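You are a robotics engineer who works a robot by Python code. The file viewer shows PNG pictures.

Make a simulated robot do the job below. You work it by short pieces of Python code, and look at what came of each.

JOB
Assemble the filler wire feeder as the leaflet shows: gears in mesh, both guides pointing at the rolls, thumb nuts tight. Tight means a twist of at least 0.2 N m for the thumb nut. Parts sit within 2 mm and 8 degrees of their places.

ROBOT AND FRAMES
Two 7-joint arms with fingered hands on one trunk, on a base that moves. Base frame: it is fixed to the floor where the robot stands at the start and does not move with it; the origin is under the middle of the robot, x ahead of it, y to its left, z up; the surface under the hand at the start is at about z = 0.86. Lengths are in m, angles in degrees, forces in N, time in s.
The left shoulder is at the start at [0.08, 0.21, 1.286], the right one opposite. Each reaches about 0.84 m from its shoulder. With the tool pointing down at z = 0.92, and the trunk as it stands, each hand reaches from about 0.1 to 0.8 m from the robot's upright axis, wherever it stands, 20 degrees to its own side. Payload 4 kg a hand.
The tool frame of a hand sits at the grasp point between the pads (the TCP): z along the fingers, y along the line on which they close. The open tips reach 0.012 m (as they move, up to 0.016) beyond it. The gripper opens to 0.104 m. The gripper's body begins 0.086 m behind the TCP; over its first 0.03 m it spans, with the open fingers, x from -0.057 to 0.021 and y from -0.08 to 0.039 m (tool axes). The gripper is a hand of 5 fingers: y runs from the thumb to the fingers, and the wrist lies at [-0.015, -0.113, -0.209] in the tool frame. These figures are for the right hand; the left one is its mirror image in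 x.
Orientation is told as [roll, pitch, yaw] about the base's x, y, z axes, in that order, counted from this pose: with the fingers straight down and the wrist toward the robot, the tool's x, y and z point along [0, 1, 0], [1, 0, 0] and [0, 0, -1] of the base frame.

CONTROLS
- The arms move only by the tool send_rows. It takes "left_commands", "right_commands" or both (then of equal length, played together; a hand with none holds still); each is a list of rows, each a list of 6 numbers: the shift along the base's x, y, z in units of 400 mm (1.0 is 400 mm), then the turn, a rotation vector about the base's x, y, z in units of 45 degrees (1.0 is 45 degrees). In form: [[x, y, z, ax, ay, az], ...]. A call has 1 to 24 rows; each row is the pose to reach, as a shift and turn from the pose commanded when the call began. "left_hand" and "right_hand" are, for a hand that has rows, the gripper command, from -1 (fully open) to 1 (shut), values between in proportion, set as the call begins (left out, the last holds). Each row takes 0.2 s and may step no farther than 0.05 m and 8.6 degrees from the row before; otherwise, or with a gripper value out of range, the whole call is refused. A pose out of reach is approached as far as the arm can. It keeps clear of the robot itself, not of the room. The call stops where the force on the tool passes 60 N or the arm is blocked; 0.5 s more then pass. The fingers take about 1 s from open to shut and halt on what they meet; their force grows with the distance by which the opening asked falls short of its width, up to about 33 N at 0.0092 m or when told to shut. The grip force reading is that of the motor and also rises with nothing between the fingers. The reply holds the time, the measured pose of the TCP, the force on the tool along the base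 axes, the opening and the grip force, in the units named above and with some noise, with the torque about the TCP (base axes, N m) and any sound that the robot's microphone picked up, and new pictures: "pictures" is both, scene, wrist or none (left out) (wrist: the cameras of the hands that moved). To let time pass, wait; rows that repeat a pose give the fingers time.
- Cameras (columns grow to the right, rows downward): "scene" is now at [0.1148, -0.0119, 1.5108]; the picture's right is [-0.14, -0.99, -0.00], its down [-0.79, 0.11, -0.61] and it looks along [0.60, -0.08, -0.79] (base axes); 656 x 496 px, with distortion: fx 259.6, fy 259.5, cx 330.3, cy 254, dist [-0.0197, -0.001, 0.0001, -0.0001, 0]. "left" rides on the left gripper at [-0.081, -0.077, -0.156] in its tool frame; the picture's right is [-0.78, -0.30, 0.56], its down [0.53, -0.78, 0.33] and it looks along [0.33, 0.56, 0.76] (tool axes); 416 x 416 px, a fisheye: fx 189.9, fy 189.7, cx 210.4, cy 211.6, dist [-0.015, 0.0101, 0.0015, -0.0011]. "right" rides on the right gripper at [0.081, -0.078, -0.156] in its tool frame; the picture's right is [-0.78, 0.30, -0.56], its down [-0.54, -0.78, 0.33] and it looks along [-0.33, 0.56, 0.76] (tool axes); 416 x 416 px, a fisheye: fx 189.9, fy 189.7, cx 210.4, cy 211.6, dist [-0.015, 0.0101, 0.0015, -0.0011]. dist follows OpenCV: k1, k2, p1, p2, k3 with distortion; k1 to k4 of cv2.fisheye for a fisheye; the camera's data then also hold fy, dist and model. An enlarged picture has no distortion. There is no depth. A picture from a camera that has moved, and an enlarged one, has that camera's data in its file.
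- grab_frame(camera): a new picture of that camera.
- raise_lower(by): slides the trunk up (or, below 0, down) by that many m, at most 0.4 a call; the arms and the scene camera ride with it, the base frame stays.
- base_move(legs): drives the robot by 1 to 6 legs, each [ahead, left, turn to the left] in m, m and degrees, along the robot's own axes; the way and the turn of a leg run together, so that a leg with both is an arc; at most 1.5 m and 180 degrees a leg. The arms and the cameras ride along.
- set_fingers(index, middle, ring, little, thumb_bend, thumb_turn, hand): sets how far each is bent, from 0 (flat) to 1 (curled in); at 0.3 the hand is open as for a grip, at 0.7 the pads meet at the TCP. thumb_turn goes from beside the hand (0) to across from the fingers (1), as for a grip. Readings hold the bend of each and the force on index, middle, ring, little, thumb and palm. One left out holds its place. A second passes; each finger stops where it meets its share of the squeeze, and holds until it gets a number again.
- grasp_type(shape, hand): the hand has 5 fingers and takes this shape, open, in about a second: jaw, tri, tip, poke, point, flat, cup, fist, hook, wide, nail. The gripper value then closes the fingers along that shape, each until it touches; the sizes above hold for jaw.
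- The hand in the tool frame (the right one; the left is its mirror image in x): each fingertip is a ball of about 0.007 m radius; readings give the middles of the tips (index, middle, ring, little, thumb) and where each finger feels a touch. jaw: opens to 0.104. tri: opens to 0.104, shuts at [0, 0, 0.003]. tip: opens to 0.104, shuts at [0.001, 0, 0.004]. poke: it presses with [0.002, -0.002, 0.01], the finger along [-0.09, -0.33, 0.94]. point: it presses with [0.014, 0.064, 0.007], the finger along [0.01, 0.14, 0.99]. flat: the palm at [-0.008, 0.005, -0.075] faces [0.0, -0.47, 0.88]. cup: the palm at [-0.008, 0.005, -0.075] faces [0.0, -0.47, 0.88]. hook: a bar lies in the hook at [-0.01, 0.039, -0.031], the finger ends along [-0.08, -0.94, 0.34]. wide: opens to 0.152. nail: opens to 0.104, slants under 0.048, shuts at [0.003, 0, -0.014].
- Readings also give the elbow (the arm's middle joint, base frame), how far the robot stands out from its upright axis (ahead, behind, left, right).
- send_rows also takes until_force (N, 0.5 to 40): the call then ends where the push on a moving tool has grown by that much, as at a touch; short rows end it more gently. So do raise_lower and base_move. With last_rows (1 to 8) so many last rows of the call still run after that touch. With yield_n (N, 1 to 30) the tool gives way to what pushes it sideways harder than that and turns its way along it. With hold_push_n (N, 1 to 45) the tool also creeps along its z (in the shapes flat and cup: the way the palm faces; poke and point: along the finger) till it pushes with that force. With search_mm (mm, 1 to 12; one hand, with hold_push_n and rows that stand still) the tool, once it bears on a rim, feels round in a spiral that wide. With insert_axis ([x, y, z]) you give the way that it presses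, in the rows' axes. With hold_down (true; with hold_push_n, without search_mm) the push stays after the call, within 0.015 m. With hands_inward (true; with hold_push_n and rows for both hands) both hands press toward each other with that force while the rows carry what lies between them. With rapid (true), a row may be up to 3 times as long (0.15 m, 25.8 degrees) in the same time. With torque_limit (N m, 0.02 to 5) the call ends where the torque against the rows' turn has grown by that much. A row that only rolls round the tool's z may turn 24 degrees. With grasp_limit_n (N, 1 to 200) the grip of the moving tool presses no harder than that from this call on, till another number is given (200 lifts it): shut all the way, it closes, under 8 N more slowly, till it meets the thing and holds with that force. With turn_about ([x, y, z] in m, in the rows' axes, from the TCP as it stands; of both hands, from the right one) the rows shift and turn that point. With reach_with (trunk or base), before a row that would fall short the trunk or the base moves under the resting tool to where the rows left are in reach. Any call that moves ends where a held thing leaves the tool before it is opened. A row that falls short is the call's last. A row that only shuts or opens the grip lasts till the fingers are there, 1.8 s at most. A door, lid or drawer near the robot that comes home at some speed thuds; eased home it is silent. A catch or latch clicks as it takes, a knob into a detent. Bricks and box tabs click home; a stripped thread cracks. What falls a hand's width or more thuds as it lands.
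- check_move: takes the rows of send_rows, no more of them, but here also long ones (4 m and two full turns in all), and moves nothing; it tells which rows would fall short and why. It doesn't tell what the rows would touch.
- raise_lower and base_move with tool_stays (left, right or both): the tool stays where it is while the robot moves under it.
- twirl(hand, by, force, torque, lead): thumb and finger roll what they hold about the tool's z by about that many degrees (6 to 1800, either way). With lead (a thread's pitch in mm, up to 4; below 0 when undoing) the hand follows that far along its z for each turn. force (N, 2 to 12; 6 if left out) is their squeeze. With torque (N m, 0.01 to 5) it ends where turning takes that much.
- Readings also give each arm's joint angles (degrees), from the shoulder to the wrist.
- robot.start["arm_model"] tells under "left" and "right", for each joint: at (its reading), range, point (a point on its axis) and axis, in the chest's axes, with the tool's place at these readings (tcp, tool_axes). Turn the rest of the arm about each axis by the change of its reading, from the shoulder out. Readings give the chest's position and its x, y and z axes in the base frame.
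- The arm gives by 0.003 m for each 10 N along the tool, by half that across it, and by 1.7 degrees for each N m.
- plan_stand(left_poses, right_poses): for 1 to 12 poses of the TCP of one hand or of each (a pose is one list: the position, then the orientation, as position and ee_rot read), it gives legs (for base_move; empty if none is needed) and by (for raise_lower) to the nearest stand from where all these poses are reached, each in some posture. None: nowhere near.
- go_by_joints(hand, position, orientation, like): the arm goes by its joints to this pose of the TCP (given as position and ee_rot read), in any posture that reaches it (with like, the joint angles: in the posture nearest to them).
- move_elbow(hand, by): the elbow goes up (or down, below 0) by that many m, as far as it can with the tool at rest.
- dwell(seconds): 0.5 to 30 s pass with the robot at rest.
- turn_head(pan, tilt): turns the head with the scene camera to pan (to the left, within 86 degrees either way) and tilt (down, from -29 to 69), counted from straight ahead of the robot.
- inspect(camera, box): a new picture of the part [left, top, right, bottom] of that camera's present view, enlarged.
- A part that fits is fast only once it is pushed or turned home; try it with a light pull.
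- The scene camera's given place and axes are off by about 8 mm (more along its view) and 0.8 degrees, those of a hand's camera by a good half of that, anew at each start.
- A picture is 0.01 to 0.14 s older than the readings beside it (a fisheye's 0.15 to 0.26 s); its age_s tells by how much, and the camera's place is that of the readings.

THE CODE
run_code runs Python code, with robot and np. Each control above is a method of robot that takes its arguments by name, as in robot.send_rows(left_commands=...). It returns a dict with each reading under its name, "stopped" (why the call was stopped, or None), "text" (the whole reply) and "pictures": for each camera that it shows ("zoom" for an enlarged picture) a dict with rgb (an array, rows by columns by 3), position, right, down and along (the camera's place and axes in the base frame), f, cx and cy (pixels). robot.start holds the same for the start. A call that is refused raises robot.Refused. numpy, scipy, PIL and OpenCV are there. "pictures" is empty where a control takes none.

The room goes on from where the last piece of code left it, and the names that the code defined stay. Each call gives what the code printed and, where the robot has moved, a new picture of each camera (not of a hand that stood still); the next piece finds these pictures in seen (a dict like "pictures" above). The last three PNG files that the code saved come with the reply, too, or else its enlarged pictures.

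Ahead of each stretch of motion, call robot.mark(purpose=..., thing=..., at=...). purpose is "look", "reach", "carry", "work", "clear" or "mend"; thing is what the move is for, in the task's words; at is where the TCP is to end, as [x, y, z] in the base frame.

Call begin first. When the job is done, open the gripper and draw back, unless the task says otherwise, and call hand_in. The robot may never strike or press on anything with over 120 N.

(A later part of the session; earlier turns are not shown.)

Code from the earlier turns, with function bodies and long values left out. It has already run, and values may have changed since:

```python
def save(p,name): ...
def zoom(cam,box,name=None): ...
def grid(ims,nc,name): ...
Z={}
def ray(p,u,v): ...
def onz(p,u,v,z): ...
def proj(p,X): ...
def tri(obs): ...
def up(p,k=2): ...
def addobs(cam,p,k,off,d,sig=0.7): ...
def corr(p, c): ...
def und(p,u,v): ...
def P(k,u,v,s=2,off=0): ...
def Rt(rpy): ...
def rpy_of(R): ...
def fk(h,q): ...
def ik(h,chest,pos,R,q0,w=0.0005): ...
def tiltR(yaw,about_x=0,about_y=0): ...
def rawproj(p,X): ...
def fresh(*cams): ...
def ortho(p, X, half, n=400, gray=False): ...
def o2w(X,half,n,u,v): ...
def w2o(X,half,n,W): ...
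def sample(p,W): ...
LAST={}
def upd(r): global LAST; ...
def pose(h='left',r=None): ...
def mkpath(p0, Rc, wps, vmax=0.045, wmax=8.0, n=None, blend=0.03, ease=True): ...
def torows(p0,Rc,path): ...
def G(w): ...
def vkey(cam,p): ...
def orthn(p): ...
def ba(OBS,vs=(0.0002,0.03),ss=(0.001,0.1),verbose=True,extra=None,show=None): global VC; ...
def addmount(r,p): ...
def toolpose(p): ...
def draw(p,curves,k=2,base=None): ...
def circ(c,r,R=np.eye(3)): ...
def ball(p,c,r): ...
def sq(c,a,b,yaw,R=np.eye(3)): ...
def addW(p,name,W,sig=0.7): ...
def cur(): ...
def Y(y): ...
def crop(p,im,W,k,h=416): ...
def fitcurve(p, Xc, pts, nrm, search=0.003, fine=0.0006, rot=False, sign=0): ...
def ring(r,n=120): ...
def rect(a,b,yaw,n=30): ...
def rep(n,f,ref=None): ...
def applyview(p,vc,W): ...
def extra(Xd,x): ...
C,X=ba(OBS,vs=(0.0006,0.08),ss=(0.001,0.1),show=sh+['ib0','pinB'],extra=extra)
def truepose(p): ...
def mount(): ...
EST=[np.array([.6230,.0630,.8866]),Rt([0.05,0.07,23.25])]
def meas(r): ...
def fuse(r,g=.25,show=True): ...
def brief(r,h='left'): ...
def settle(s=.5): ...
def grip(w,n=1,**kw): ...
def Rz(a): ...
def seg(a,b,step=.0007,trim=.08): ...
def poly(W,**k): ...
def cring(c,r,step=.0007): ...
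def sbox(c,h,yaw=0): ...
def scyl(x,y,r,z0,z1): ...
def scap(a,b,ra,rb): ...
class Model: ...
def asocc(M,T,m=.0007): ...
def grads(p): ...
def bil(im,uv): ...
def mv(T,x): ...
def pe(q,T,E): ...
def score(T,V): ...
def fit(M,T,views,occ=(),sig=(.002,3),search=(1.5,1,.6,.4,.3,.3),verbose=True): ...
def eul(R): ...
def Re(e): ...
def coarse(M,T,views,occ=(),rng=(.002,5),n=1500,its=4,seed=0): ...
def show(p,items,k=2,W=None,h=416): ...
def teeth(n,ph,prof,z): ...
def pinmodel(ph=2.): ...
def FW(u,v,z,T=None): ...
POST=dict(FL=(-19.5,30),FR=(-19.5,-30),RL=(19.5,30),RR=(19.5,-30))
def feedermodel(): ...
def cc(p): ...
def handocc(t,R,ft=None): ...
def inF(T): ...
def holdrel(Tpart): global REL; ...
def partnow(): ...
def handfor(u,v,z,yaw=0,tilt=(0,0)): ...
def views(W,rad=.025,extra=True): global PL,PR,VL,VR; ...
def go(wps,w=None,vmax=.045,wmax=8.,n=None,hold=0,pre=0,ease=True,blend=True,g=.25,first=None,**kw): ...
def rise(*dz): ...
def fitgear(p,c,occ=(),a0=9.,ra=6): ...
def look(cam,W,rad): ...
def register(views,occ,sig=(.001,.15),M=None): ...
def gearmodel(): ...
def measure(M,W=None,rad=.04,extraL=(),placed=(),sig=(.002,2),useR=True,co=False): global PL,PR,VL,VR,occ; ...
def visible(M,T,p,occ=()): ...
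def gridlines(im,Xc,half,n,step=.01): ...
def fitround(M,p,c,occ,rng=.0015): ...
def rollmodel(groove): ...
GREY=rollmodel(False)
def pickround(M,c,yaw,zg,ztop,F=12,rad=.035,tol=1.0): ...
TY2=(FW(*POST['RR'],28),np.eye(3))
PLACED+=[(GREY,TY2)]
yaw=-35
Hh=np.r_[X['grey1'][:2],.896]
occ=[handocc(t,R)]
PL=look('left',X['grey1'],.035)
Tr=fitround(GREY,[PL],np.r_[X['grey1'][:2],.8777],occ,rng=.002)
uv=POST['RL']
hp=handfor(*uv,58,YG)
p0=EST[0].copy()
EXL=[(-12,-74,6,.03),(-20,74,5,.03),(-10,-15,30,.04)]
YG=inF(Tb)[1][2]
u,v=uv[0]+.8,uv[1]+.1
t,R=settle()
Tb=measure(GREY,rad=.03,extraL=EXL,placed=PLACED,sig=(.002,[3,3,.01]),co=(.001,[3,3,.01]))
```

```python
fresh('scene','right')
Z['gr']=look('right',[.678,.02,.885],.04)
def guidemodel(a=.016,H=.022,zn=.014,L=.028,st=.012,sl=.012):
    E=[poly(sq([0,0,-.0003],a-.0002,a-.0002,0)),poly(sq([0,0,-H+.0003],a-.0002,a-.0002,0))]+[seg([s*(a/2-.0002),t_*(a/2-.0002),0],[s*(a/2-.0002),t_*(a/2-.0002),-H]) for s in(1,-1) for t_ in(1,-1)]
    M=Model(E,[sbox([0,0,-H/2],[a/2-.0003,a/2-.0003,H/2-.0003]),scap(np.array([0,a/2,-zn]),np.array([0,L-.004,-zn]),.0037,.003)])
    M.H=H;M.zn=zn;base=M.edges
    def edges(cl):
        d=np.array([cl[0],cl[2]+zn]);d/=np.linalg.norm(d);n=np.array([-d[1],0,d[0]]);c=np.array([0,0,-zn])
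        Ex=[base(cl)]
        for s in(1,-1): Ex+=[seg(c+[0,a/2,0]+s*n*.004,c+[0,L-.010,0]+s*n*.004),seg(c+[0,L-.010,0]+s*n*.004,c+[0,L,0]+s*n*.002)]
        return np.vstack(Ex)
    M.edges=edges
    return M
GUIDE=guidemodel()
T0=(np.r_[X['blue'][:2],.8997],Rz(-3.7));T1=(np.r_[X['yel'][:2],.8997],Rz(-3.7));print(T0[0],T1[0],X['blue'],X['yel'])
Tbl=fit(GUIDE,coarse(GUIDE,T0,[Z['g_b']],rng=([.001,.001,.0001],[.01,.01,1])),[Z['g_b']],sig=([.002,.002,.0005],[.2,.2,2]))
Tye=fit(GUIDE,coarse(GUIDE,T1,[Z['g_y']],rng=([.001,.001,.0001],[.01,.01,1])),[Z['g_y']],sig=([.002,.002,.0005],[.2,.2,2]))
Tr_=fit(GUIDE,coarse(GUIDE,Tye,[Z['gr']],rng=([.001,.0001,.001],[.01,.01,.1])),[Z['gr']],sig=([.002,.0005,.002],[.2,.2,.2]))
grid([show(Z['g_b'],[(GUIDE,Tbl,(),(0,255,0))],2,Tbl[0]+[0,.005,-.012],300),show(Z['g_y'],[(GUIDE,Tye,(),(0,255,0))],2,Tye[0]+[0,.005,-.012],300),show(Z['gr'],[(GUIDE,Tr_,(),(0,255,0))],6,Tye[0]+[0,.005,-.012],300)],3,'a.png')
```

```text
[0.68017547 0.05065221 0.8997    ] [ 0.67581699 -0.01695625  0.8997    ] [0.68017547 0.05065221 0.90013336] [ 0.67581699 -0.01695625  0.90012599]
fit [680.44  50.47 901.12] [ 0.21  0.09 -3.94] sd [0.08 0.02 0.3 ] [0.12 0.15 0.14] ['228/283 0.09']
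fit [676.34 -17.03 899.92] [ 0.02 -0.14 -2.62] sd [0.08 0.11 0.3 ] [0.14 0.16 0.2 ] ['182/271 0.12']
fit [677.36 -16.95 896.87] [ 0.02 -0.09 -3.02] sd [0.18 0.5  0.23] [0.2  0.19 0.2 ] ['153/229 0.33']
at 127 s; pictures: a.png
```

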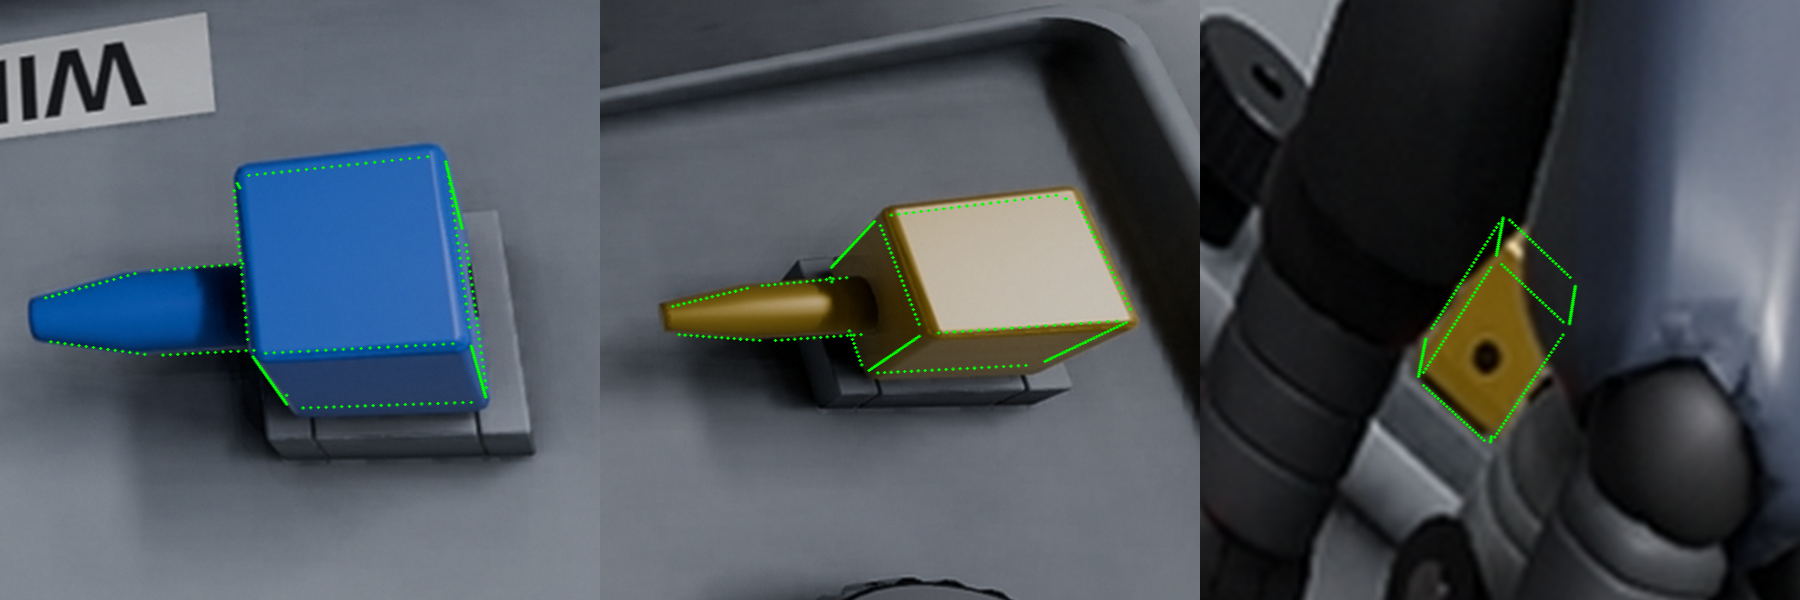

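```python
def guidemodel(ax=.018,ay=.016,H=.024,zn=.015,L=.028,stem=False):
    e=.0003
    E=[poly(sq([0,0,-e],ax-e,ay-e,0)),poly(sq([0,0,-H+e],ax-e,ay-e,0))]+[seg([s*(ax/2-e),t_*(ay/2-e),0],[s*(ax/2-e),t_*(ay/2-e),-H]) for s in(1,-1) for t_ in(1,-1)]
    S_=[sbox([0,0,-H/2],[ax/2-e,ay/2-e,H/2-e]),scap(np.array([0,ay/2,-zn]),np.array([0,L-.004,-zn]),.0037,.003)]
    if stem:
        E+=[seg([s*.006,t_*.006,-H],[s*.006,t_*.006,-H-.009]) for s in(1,-1) for t_ in(1,-1)];S_.append(sbox([0,0,-H-.005],[.0058,.0058,.005]))
    M=Model(E,S_);M.H=H;M.zn=zn;base=M.edges
    def edges(cl):
        d=np.array([cl[0],cl[2]+zn]);d/=np.linalg.norm(d);n=np.array([-d[1],0,d[0]]);c=np.array([0,0,-zn])
        Ex=[base(cl)]
        for s in(1,-1): Ex+=[seg(c+[0,ay/2,0]+s*n*.004,c+[0,L-.010,0]+s*n*.004),seg(c+[0,L-.010,0]+s*n*.004,c+[0,L,0]+s*n*.002)]
        return np.vstack(Ex)
    M.edges=edges
    return M
GUIDE=guidemodel();ims=[]
for k,T,kk in (('g_b',T0,2),('g_y',T1,2),('rf2',T1,8),('t2',T0,3)):
    p=Z[k];T=fit(GUIDE,coarse(GUIDE,T,[p],rng=([.0015,.0015,.0003],[.01,.01,1])),[p],sig=([.002,.002,.001],[.2,.2,2]));ims.append(show(p,[(GUIDE,T,(),(0,255,0))],kk,T[0]+[0,.005,-.012],300))
grid(ims,2,'a.png')
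```

```text
fit [680.65  50.37 900.96] [-0.12 -0.39 -3.67] sd [0.07 0.02 0.23] [0.09 0.13 0.1 ] ['280/298 0.06']
fit [677.11 -18.42 899.64] [ 0.01  0.26 -1.78] sd [0.07 0.09 0.25] [0.15 0.14 0.13] ['237/287 0.07']
fit [675.13 -22.83 901.38] [ 0.09 -0.03 -4.98] sd [0.36 1.46 0.54] [0.2  0.19 0.66] ['219/247 0.25']
fit [679.5   49.98 900.32] [ 0.04 -0.12 -3.81] sd [0.75 0.08 0.81] [0.13 0.17 0.16] ['247/303 0.12']
at 127 s; pictures: a.png
```

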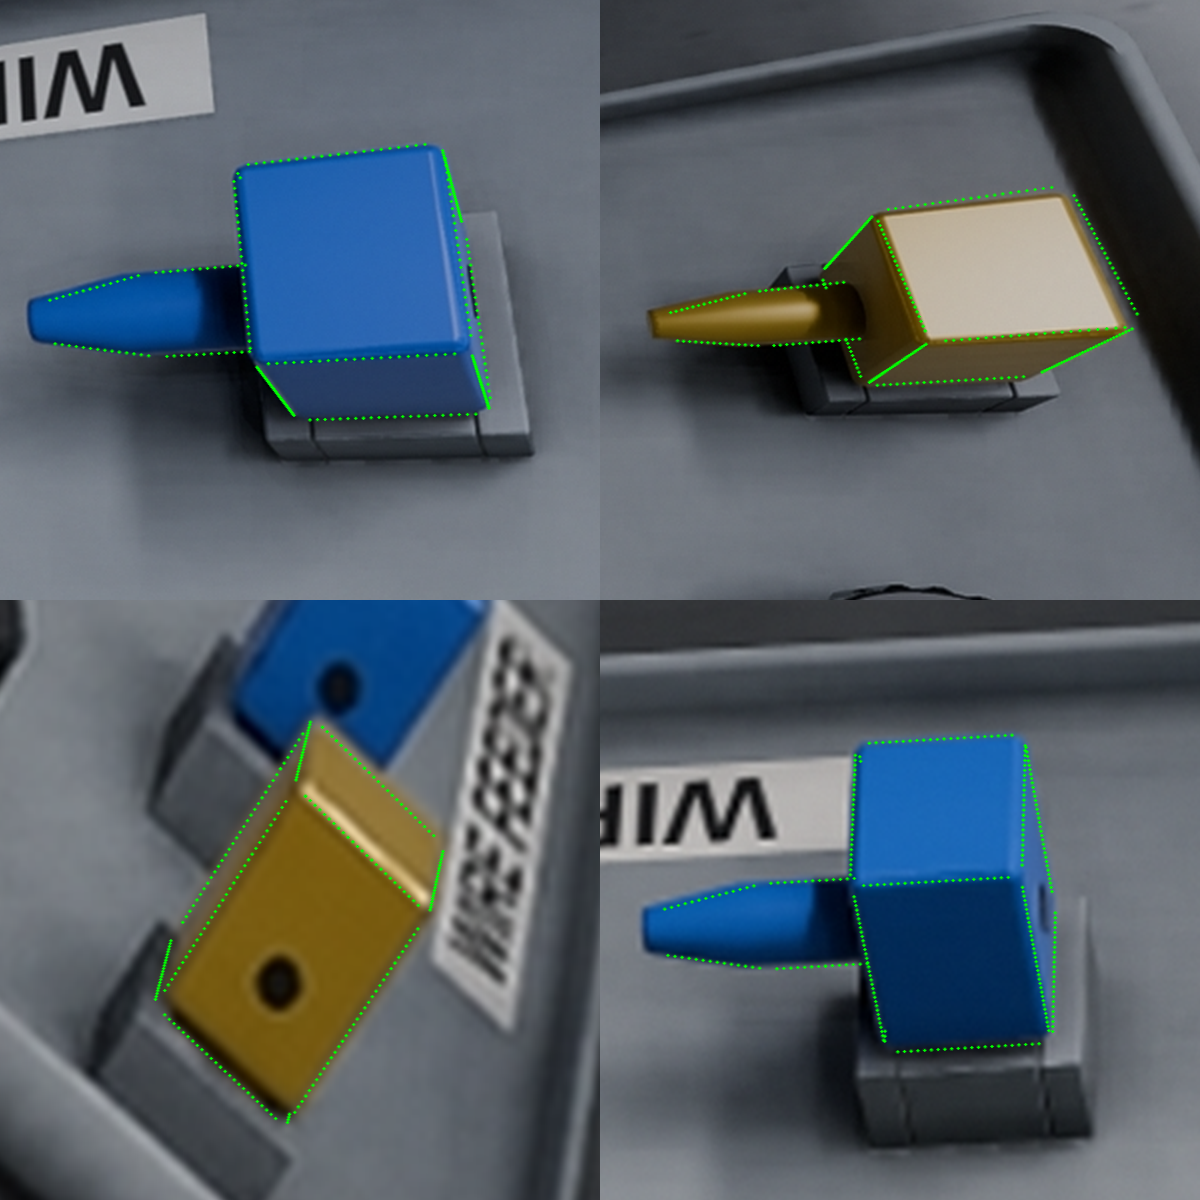

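```python
GB=guidemodel(.0178,.016,.024,.015,.0285);GY=guidemodel(.0168,.0146,.0236,.0148,.028)
for T,M,p in ((T0,GB,Z['g_b']),(T1,GY,Z['g_y'])): fit(M,coarse(M,T,[p],rng=([.0015,.0015,.0003],[.01,.01,1])),[p],sig=([.002,.002,.001],[.2,.2,2]))
pb=np.array([.6805,.0505,.901]);ps=FW(0,74,37)
chest=np.array(LAST['chest position']);q0=np.array(LAST['left_joint angles'])
for dz in (0,.05,.1):
  for tl in (0,8):
    out=[]
    for p,R in ((pb,tiltR(-93.7,0,tl)),(ps+[0,0,.03],tiltR(86.3,0,tl)),(ps,tiltR(86.3,0,tl))):
        q,e,pts=ik('left',chest+[0,0,dz],p,R,q0);out.append('%s e%.1f el%s w%s'%(q.round(0).astype(int).tolist(),e,pts[3].round(2).tolist(),pts[5].round(2).tolist()))
    print(dz,tl,*out,sep='\n   ')
def chk(wps):
    path=[];p0,Rc=EST
    return robot.check_move(left_commands=torows(p0,Rc,wps))['text']
for tl in (0,8):
    W=[(EST[0]+[0,0,.04],EST[1]),(pb+[-.02,0,.03],tiltR(-93.7,0,tl)),(pb,tiltR(-93.7,0,tl)),(pb+[0,0,.03],tiltR(-93.7,0,tl)),(np.array([.63,-.05,.96]),tiltR(-45,0,tl)),(np.array([.61,-.13,.97]),tiltR(0,0,tl)),(np.array([.60,-.2,.98]),tiltR(45,0,tl)),(ps+[0,0,.04],tiltR(86.3,0,tl)),(ps,tiltR(86.3,0,tl))]
    print(tl,chk(W))
```

```text
fit [680.5   50.37 901.5 ] [-0.15 -0.46 -3.86] sd [0.07 0.02 0.23] [0.09 0.12 0.1 ] ['292/296 0.06']
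fit [675.8  -17.66 899.99] [-0.09 -0.06 -4.64] sd [0.09 0.14 0.37] [0.16 0.14 0.16] ['197/274 0.08']
0
   0
   [26, 59, -14, 26, 46, -100, -112] e0.0 el[0.42, 0.06, 1.12] w[0.7, 0.16, 1.11]
   [-58, 53, 38, 57, -68, -113, 101] e0.0 el[0.31, -0.25, 1.1] w[0.58, -0.37, 1.18]
   [-54, 50, 30, 54, -58, -113, 106] e0.0 el[0.32, -0.23, 1.08] w[0.58, -0.37, 1.15]
0
   8
   [29, 52, -14, 40, 48, -99, -114] e0.0 el[0.39, 0.06, 1.09] w[0.67, 0.16, 1.11]
   [-56, 60, 47, 48, -75, -113, 97] e0.0 el[0.33, -0.27, 1.13] w[0.61, -0.37, 1.18]
   [-53, 56, 39, 45, -65, -113, 102] e0.0 el[0.33, -0.25, 1.11] w[0.61, -0.37, 1.15]
0.05
   0
   [24, 61, -12, 12, 44, -91, -120] e0.0 el[0.43, 0.06, 1.18] w[0.7, 0.16, 1.11]
   [-50, 47, 22, 52, -51, -113, 110] e0.0 el[0.33, -0.21, 1.12] w[0.58, -0.37, 1.18]
   [-42, 45, 4, 48, -35, -113, 118] e0.0 el[0.34, -0.18, 1.11] w[0.58, -0.37, 1.15]
0.05
   8
   [28, 51, -13, 31, 47, -92, -120] e0.0 el[0.39, 0.06, 1.14] w[0.67, 0.16, 1.11]
   [-50, 54, 31, 43, -57, -113, 105] e0.0 el[0.34, -0.23, 1.15] w[0.61, -0.37, 1.18]
   [-43, 51, 12, 38, -39, -113, 113] e0.0 el[0.36, -0.2, 1.13] w[0.61, -0.37, 1.15]
0.1
   0
   [23, 61, -10, 4, 43, -83, -125] e11.7 el[0.43, 0.05, 1.22] w[0.69, 0.16, 1.12]
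   [-33, 45, -18, 45, -16, -113, 126] e0.0 el[0.37, -0.15, 1.16] w[0.58, -0.37, 1.18]
   [-33, 45, -20, 39, -14, -108, 129] e0.0 el[0.37, -0.15, 1.16] w[0.58, -0.37, 1.15]
0.1
   8
   [26, 55, -11, 15, 46, -83, -128] e0.0 el[0.41, 0.06, 1.2] w[0.67, 0.16, 1.11]
   [-33, 51, -18, 35, -12, -113, 122] e0.0 el[0.39, -0.16, 1.18] w[0.61, -0.37, 1.18]
   [-32, 52, -24, 28, -5, -107, 126] e0.0 el[0.39, -0.16, 1.19] w[0.61, -0.37, 1.15]
0 every row is in reach
left fingertips at the last pose, as now bent (base frame): [[0.6, -0.237, 0.933], [0.591, -0.259, 0.995], [0.574, -0.26, 1.003], [0.562, -0.26, 1.008], [0.596, -0.283, 0.934]]
8 every row is in reach
left fingertips at the last pose, as now bent (base frame): [[0.6, -0.237, 0.933], [0.599, -0.26, 0.995], [0.583, -0.261, 1.005], [0.572, -0.261, 1.012], [0.596, -0.283, 0.934]]
at 127 s; pictures: scene
```

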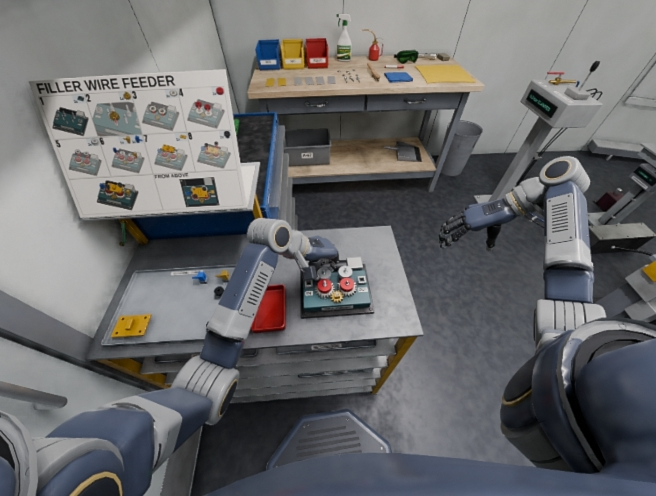

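```python
TY1=(FW(*POST['RL'],28),np.eye(3));PLACED+=[(GREY,TY1)]
robot.mark(purpose='clear',thing='second grey roll',at=list(EST[0]+[0,0,.04]))
go([(EST[0]+[0,0,.04],EST[1])],w=.047,pre=1,first=rise(.002,.01),vmax=.025,ease=False)
Rb=tiltR(-93.7,0,6);Hh=np.array([.6803,.0505,.918])
robot.mark(purpose='reach',thing='blue guide',at=[.6803,.0505,.901])
go([([.618,-.24,.975],Y(-68)),([.655,.02,.95],Rb),(Hh+[-.002,-.002,.02],Rb),(Hh,Rb)],w=.029,vmax=.042)
t,R=settle();occ=[handocc(t,R)]
PL=look('left',[.6803,.054,.89],.028)
T=(np.array([.6803,.0505,.900]),Rz(-3.7));Tg=fit(GB,coarse(GB,T,[PL],occ,rng=([.0015,.0015,.0001],[.01,.01,1])),[PL],occ,sig=([.002,.002,.0003],[.3,.3,2]));print('in tool',R.T@(Tg[0]-t)*1e3)
fresh('right');PR=look('right',[.6803,.054,.90],.03);fresh('scene');PS=look('scene',t+[0,.05,.12],.13)
grid([show(PL,[(GB,Tg,occ,(0,255,0))]),crop(PR,up(PR,4),[.6803,.054,.90],4)],2,'a.png');save(PS,'b.png')
```

```text
t 129.0 stop None pos [0.6162, -0.3059, 0.9673] rot [-0.7, 0.1, -63.8] F [-0.1, 0.9, -0.1] T [0.01, 0.04, 0.02] w 0.0475 ff [0.0, 0.0, 0.0] q [-7, 35, -20, 84, 33, -84, -30] cz 1.2866
   est [ 616.42 -303.64  967.36] [ -0.65   0.01 -63.83] cam-est [-0.3 -1.6 -0.5] read-est [-0.2 -2.3 -0.1] rot [-0.01  0.06  0.02]
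t 131.6 stop None pos [0.6787, 0.0495, 0.9176] rot [6.0, -0.2, -93.9] F [-0.8, 0.0, 0.5] T [0.0, 0.02, 0.03] w 0.0284 ff [0.0, 0.0, 0.1] q [29, 53, -14, 42, 48, -102, -110] cz 1.2862
   est [680.3  50.5 918. ] [  6.    0.  -93.7] cam-est [-0.4  1.  -0.9] read-est [-1.6 -1.  -0.4] rot [-0.14  0.04 -0.1 ]
   F mean [-0.02, 0.12, 0.4] T [-0.02, -0.02, 0.0]
   est [680.05  50.5  917.84] [  5.99  -0.04 -93.72] cam-est [-0.1  1.2 -0.8] read-est [-1.4 -0.8 -0.3] rot [-0.01 -0.05  0.01]
fit [681.77  49.81 899.32] [-0.44  0.07 -4.47] sd [0.12 0.11 0.22] [0.16 0.16 0.15] ['248/263 0.08']
in tool [ 0.01058803  0.5965786  18.47253626]
at 132 s; pictures: scene, left, a.png, b.png
```

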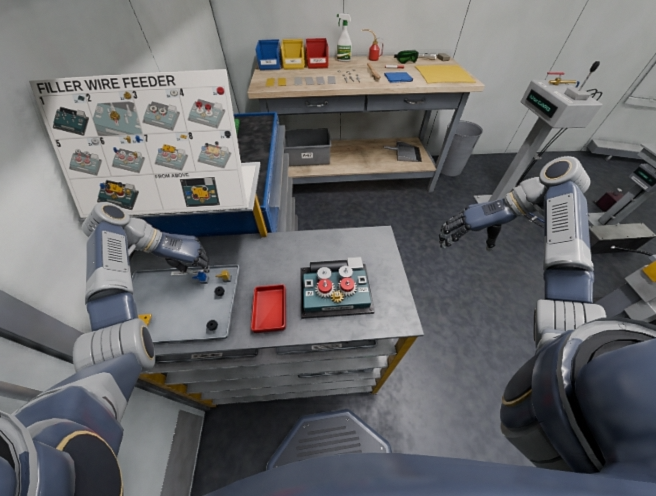

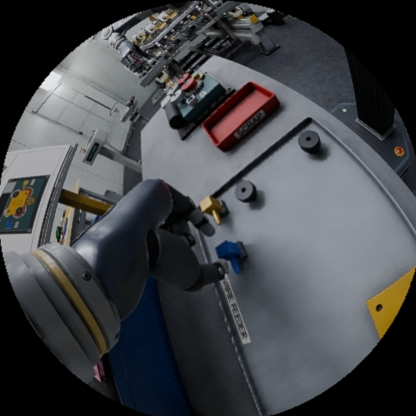

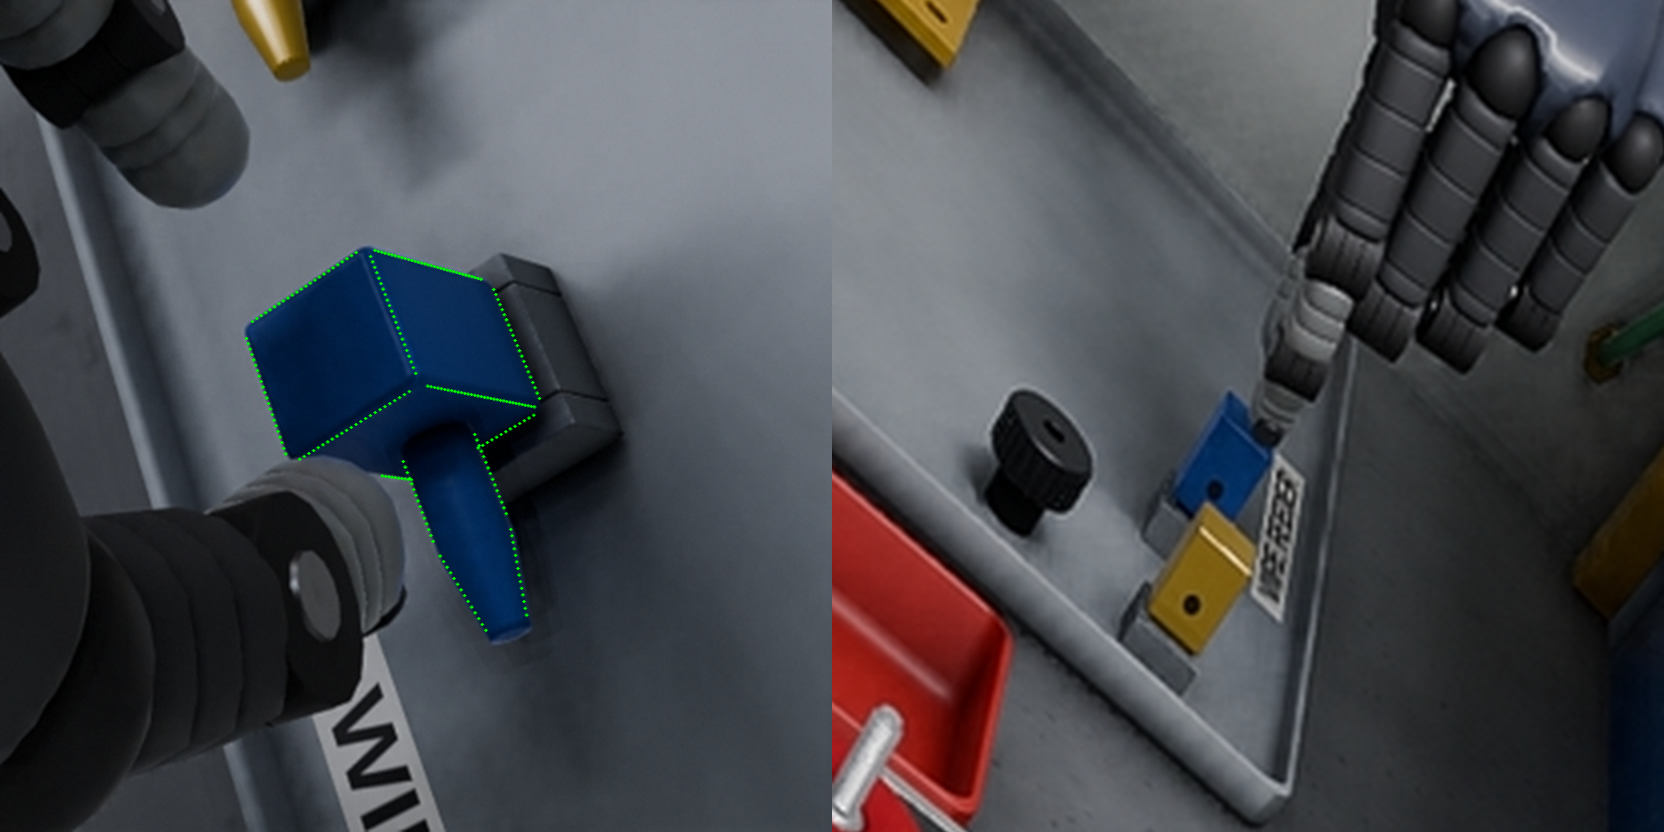

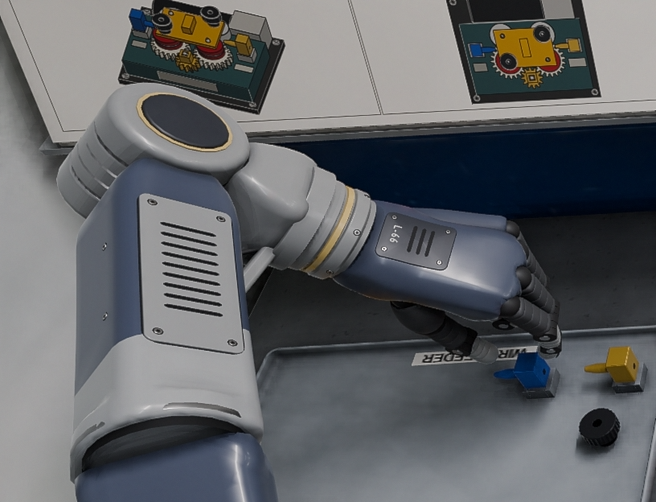

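```python
Rb=tiltR(-94.1,0,6)
go([(np.array([.681,.050,.9003]),Rb)],vmax=.0035,until_force=1.5)
t,R=settle();occ=[handocc(t,R)];ft=np.array(LAST['left_fingertips'])
PL=look('left',[.6803,.054,.89],.028)
Tg=fit(GB,Tg,[PL],occ,sig=([.002,.002,.0005],[1,1,2]));print('in tool',R.T@(Tg[0]-t)*1e3,'top rel TCP',(Tg[0]-t)*1e3)
PS=look('scene',[.6803,.054,.90],.03)
grid([show(PL,[(GB,Tg,occ,(0,255,0))]),crop(PS,up(PS,4),[.6803,.054,.90],4)],2,'a.png')
```

```text
t 134.0 stop None pos [0.6823, 0.0494, 0.8999] rot [5.9, -0.1, -94.3] F [-0.1, -0.2, -0.8] T [-0.01, 0.0, 0.0] w 0.0284 ff [0.0, 0.1, 0.0] q [29, 53, -14, 38, 48, -100, -113] cz 1.2862
   est [681.   50.  900.3] [  6.    0.  -94.1] cam-est [0.4 0.2 0.6] read-est [ 1.3 -0.6 -0.4] rot [-0.11  0.11 -0.16]
   F mean [0.09, 0.14, 0.08] T [0.03, -0.01, -0.01]
   est [681.21  49.95 900.32] [  5.97  -0.03 -94.14] cam-est [0.3 0.3 0.8] read-est [ 1.1 -0.5 -0.2] rot [-0.08  0.08 -0.12]
fit [680.75  48.75 898.44] [-1.1   0.05 -4.17] sd [0.13 0.13 0.22] [0.15 0.17 0.17] ['252/265 0.06']
in tool [-0.75273038  1.20969519  1.8805044 ] top rel TCP [-0.64019596 -1.16801766 -1.94734336]
at 134 s; pictures: scene, left, a.png
```

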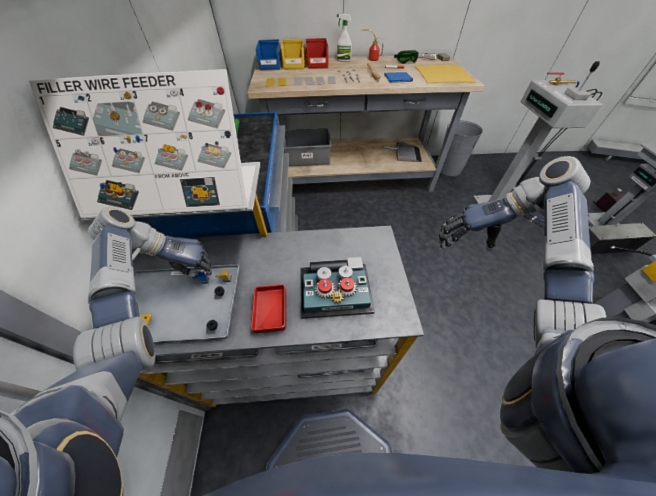

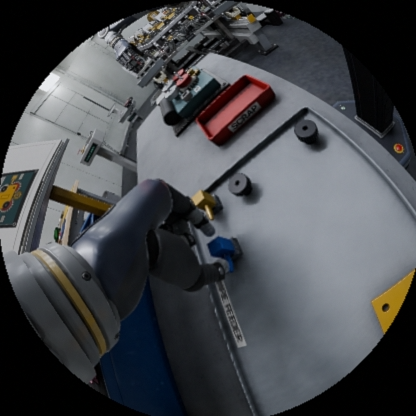

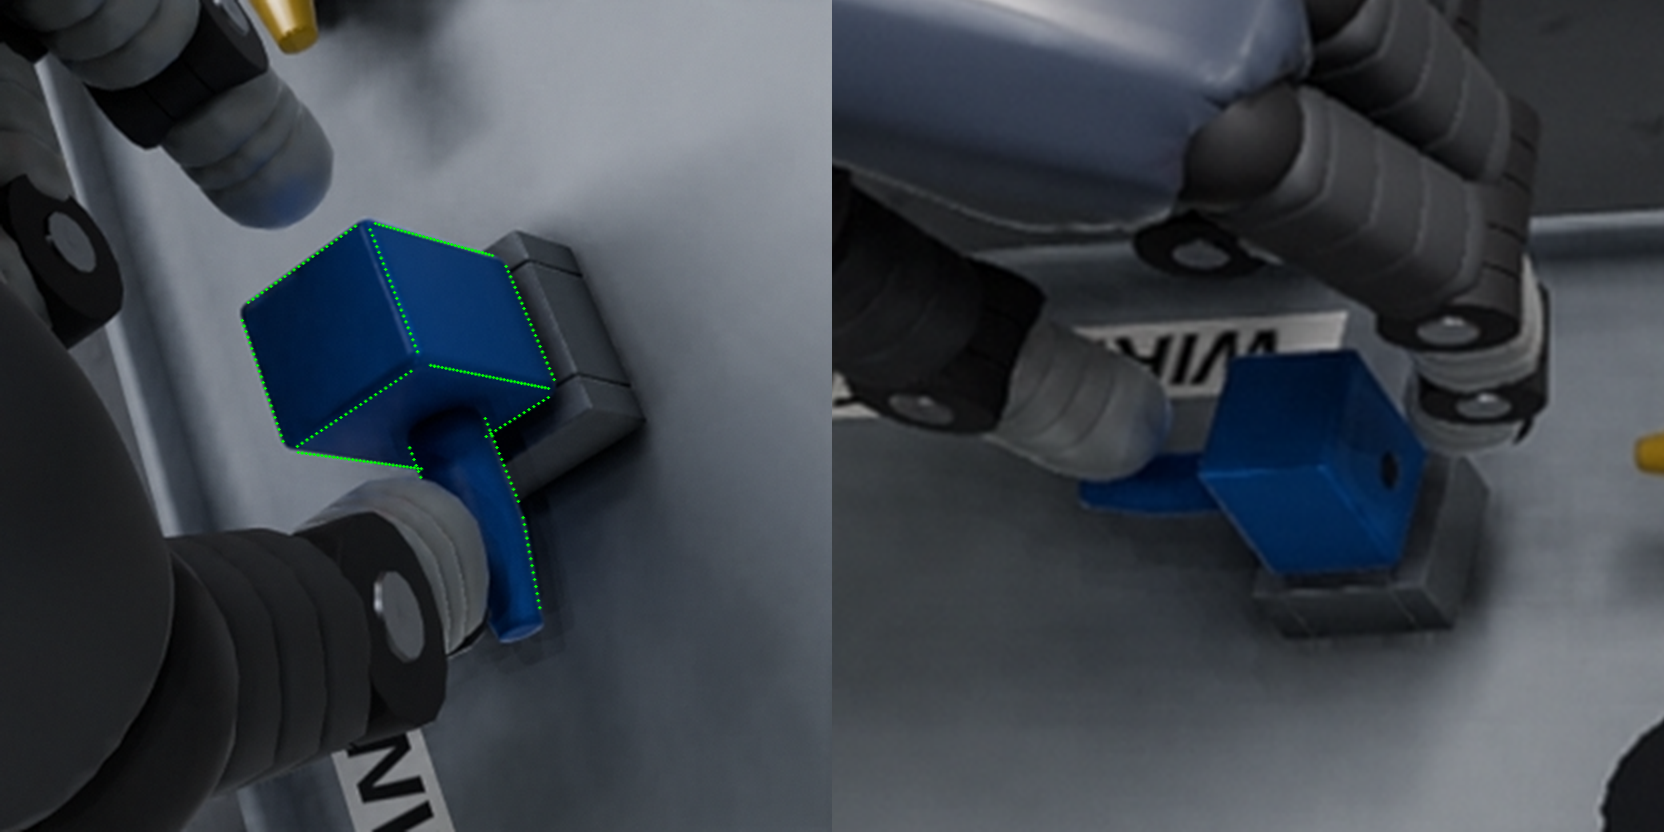

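```python
go([(EST[0]+[-.001,-.0004,-.0011],EST[1])],n=1,until_force=1.5)
grip(0,n=5,grasp_limit_n=10)
t,R=EST;occ=[handocc(t,R)];fresh('scene')
PL=look('left',[.6803,.054,.89],.028)
Tg2=fit(GB,coarse(GB,Tg,[PL],occ,rng=(.0006,1.5)),[PL],occ,sig=([.002,.002,.001],[3,3,3]));print('in tool',R.T@(Tg2[0]-t)*1e3,'top rel TCP',(Tg2[0]-t)*1e3)
PS=look('scene',[.6803,.054,.90],.03)
grid([show(PL,[(GB,Tg2,occ,(0,255,0))]),crop(PS,up(PS,4),[.6803,.054,.90],4)],2,'a.png')
```

```text
t 135.2 stop None pos [0.6789, 0.0491, 0.9005] rot [5.9, -0.1, -94.3] F [0.1, 0.8, 0.7] T [0.02, -0.02, 0.01] w 0.0284 ff [0.1, 0.1, 0.1] q [29, 53, -14, 38, 48, -100, -113] cz 1.2862
   est [680.39  49.51 899.29] [  5.96  -0.05 -94.17] cam-est [ 0.6  1.2 -0. ] read-est [-1.5 -0.4  1.2] rot [-0.04  0.04 -0.05]
t 137.5 stop None pos [0.679, 0.0494, 0.9003] rot [5.9, -0.1, -94.3] F [-0.1, 1.1, 0.3] T [0.04, -0.03, 0.02] w 0.0118 ff [8.6, 0.0, 10.9] q [29, 53, -14, 38, 48, -100, -113] cz 1.2862
   | left_mean force: [-0.13, 0.58, 0.57]
   | left_touch: [[-0.0011, 0.0056, 0.0041], -, -, -, [-0.0006, -0.0118, 0.0032]]
   est [680.28  49.61 899.44] [  5.95  -0.06 -94.18] cam-est [ 0.8  1.3 -0.2] read-est [-1.3 -0.2  0.9] rot [-0.01  0.03 -0.04]
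   tips [-0.0017, 0.0097, 0.0041] [0.0004, -0.0156, 0.0026]
fit [685.07  47.87 895.7 ] [-0.97  3.51 -2.89] sd [0.24 0.23 0.4 ] [0.28 0.2  0.21] ['137/161 0.07']
in tool [4.56221297 1.50316157 4.31725768] top rel TCP [ 4.86079366 -1.86800126 -3.82037328]
at 138 s; pictures: scene, left, a.png
```

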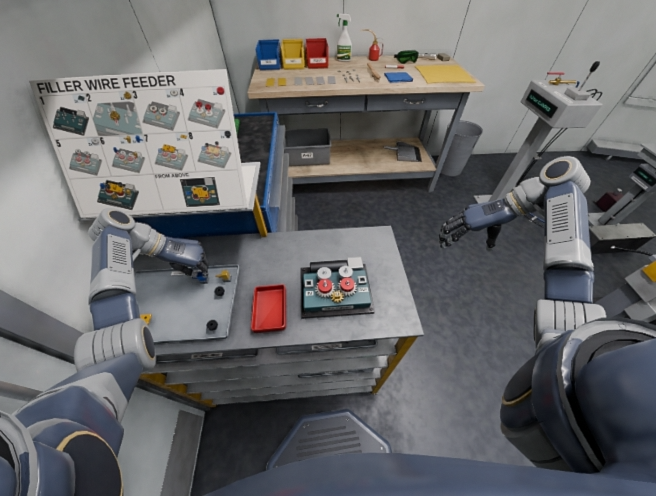

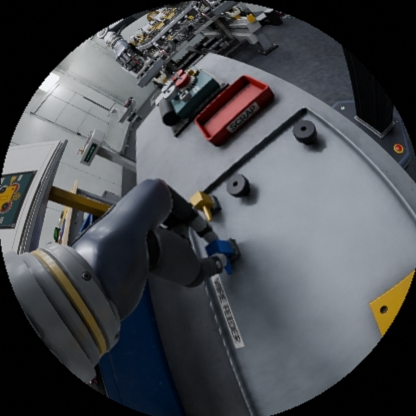

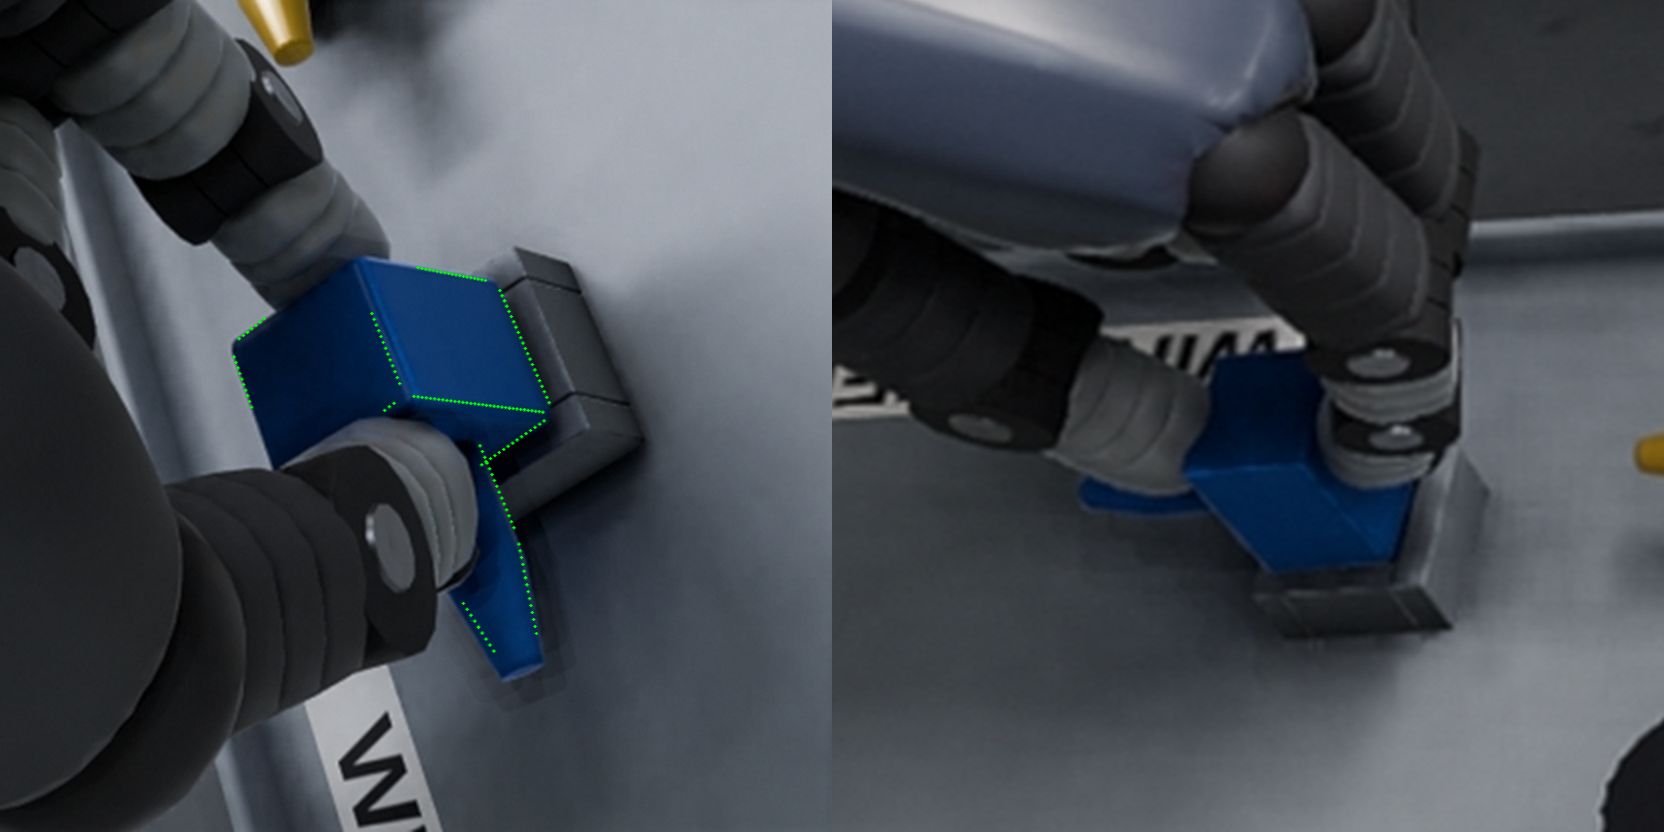

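```python
GBs=guidemodel(.0178,.016,.024,.015,.0285,stem=True)
Tg2=fit(GB,coarse(GB,(np.r_[Tg[0][:2]+[.0005,.001],.8997],Tg[1]),[PL],occ,rng=([.0006,.0006,.00001],1.5)),[PL],occ,sig=([.002,.002,.0001],[3,3,3]));print('in tool',R.T@(Tg2[0]-t)*1e3)
holdrel((Tg2[0],Rz(eul(Tg2[1])[2])))
hp=handfor(0,74,54,180);print(hp[0],rpy_of(hp[1]))
dy=rpy_of(hp[1])[2]-rpy_of(EST[1])[2];R_0=EST[1].copy();Rw=lambda a:Rz(a)@R_0
p0=EST[0].copy()
W=[(p0+[-.001,0,.03],R_0),(np.array([.665,.04,.955]),Rw(12)),(np.array([.635,-.03,.968]),Rw(48)),(np.array([.615,-.11,.976]),Rw(94)),(np.array([.603,-.19,.982]),Rw(139)),(hp[0]+[0,0,.028],hp[1]),hp]
print(chk(W))
robot.mark(purpose='carry',thing='blue guide',at=list(handfor(0,74,36,180)[0]))
go(W,vmax=.03,first=rise(.002,.007,.014))
t,R=settle()
EXL=[(-12,-74,6,.03),(-20,74,5,.03),(0,0,35,.04)]
Tb=measure(GBs,W=partnow()[0]-[0,0,.02],rad=.032,extraL=EXL,placed=PLACED,sig=(.002,4),co=(.001,[3,3,2]))
```

```text
fit [682.92  50.79 899.69] [-4.04  2.5  -4.89] sd [0.07 0.09 0.1 ] [0.27 0.16 0.21] ['148/167 0.07']
in tool [ 2.62669215 -1.24706552  0.09423607]
[ 0.60195949 -0.2564461   0.95362341] [ 5.93831098 -0.0655296  86.99624176]
left hand would fall short: row 6, 7 (row 6: joint 6, 7 at its end (1 is at the shoulder); short by 0.012 m and 58.0 degrees; another posture of the arm reaches the last pose; with reach_with the robot looks for a place from which the rows are in reach)
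left fingertips at the last pose, as now bent (base frame): [[0.603, -0.246, 0.949], [0.599, -0.259, 1.012], [0.583, -0.261, 1.021], [0.572, -0.261, 1.027], [0.601, -0.272, 0.951]]
t 144.6 stop None pos [0.6031, -0.259, 0.953] rot [6.1, 0.0, 86.9] F [0.4, -0.2, -0.6] T [0.04, 0.01, -0.01] w 0.0113 ff [8.6, 0.0, 9.4] q [-56, 58, 45, 49, -72, -112, 100] cz 1.2868
   | left_touch: [[-0.0012, 0.0059, 0.0045], -, -, -, [-0.0002, -0.0112, 0.0029]]
   est [ 601.96 -256.45  953.62] [ 5.94 -0.07 87.  ] cam-est [ 0.7 -2.  -1.4] read-est [ 1.1 -2.6 -0.6] rot [-0.08  0.12 -0.03]
   F mean [0.18, -0.25, -0.13] T [0.02, 0.02, 0.01]
   est [ 602.19 -257.02  953.37] [ 5.97 -0.04 86.99] cam-est [ 0.5 -1.4 -0.9] read-est [ 1.  -1.9 -0.2] rot [-0.08  0.03 -0.02]
fit [ 593.97 -330.82  900.57] [-0.01  0.14 -3.84] sd [0.04 0.02 0.06] [0.03 0.09 0.03] ['113/117 0.08', '435/450 0.28', '147/153 0.04', '128/136 0.12']
   left cam fix at part [ 0.22 -0.56 -0.76]
fit [ 594.79 -334.32  900.44] [ 0.16  0.15 -3.55] sd [0.08 0.37 0.22] [0.06 0.07 0.03] ['349/367 0.19', '502/519 0.15']
fit [ 603.49 -261.04  956.2 ] [ -5.46  -1.98 174.73] sd [0.2  0.19 0.33] [0.19 0.16 0.14] ['204/212 0.06']
left only (array([ 4.43, 70.8 , 56.4 ]), array([ -5.46,  -1.98, 178.43]))
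fit [ 603.18 -260.77  955.68] [ -5.6   -2.02 174.52] sd [0.06 0.07 0.1 ] [0.19 0.15 0.14] ['204/212 0.07', '156/213 0.42']
both (array([ 4.11, 71.04, 55.88]), array([ -5.6 ,  -2.02, 178.22])) predicted (array([ 0.48, 73.04, 53.61]), array([  0.04,  -0.03, 179.99]))
at 145 s; pictures: scene, left, a.png
```

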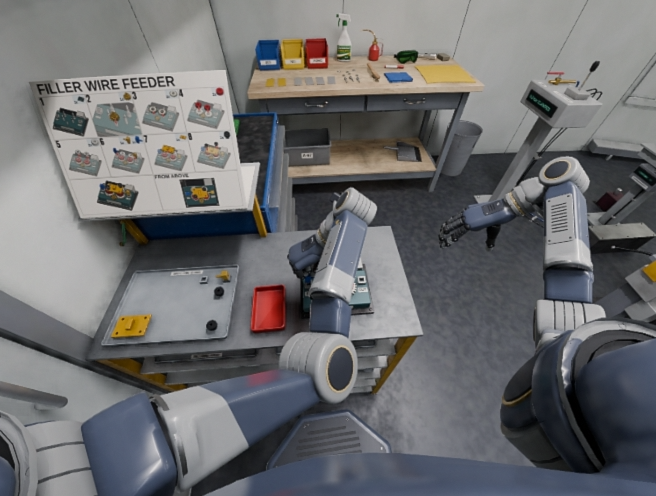

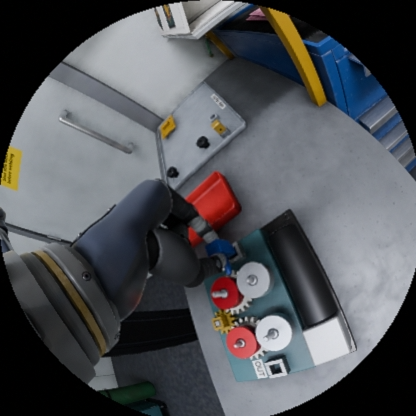

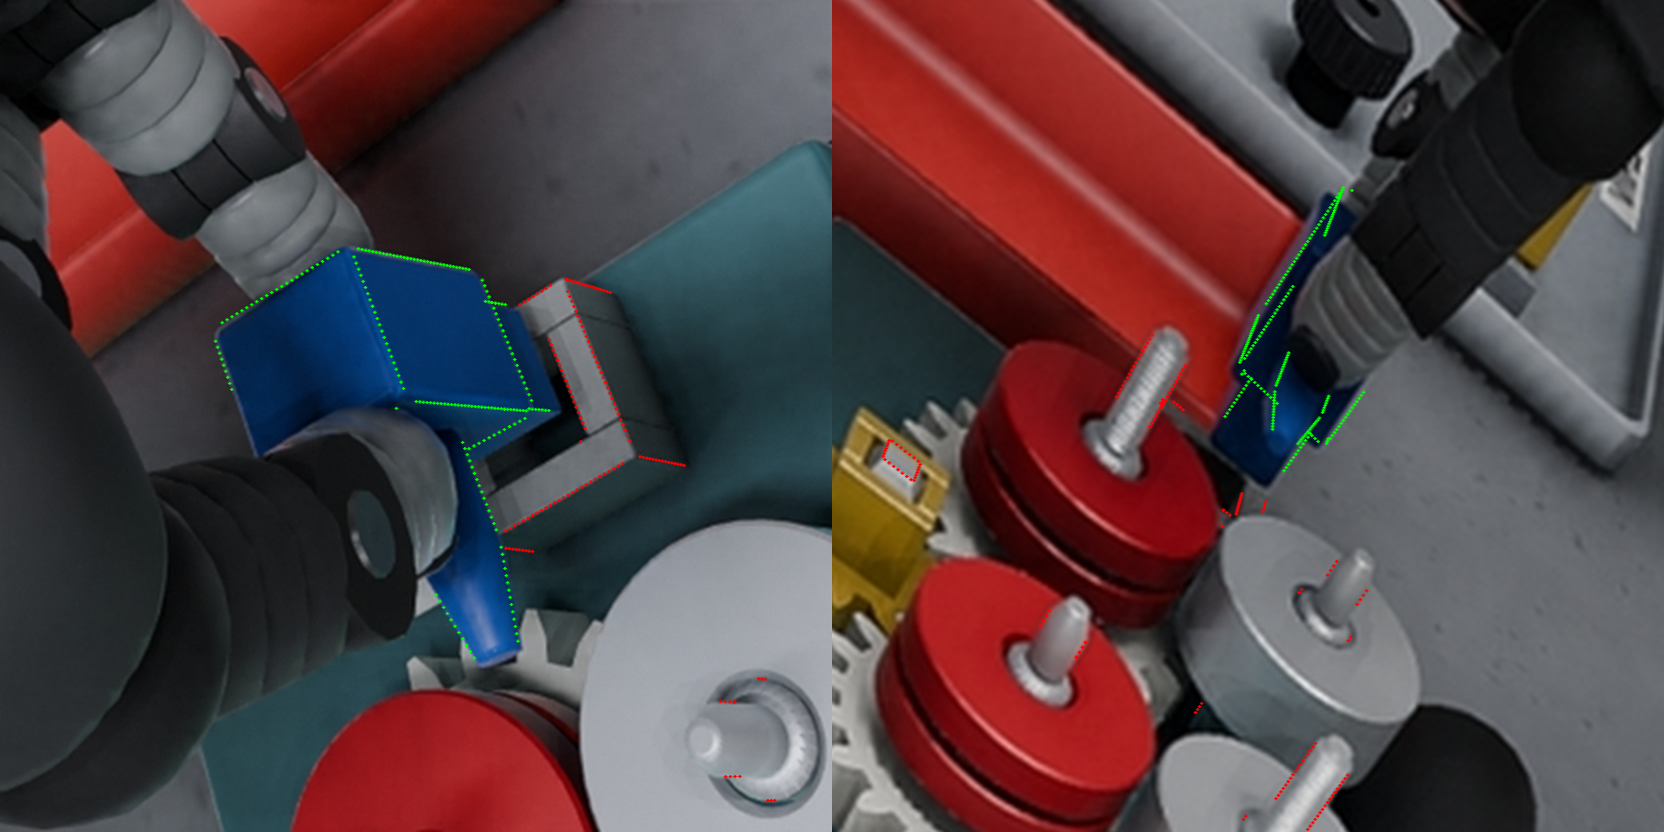

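```python
def slidefit(M,T,PL,PR,occ,rng=np.arange(-.003,.0061,.0005)):
    c=cc(PL)['position'];d=T[0]-c;d/=np.linalg.norm(d);b=[]
    for s in rng:
        Ts=(T[0]+s*d,T[1]);V=[(PR,cc(PR),visible(M,Ts,PR,occ))];b.append(score(Ts,V)/len(V[0][2]))
    s=rng[int(np.argmax(b))];print('slide',round(s*1e3,1),np.round(b,2));return (T[0]+s*d,T[1]),s
Ts,s=slidefit(GBs,Tb,PL,PR,occ)
k=1+s/.19;GBs=guidemodel(.0178*k,.016*k,.024*k,.015*k,.0285*k,stem=True);print(k)
Tb=fit(GBs,Ts,[PL,PR],occ,sig=(.001,3),search=(.8,.6,.4,.3));print(inF(Tb),'stem end',inF((Tb[0]+Tb[1]@[0,0,-.036],Tb[1]))[0])
grid([show(PL,[(GBs,Tb,occ,(0,255,0))]),show(PR,[(GBs,Tb,occ,(0,255,0))],6,Tb[0]-[0,0,.018])],2,'a.png')
```

```text
slide 2.0 [2.95 3.09 3.25 3.48 3.79 4.08 4.36 4.48 4.82 5.08 5.21 5.11 4.72 4.19 3.63 3.21 3.02 3.01 2.99]
1.0105263157894737
fit [ 601.73 -259.83  954.19] [ -4.84  -0.34 175.16] sd [0.05 0.06 0.07] [0.17 0.13 0.13] ['189/199 0.06', '228/233 0.18']
(array([ 2.6 , 71.89, 54.39]), array([ -4.84,  -0.34, 178.86])) stem end [ 2.44 74.93 18.52]
at 145 s; pictures: a.png
```

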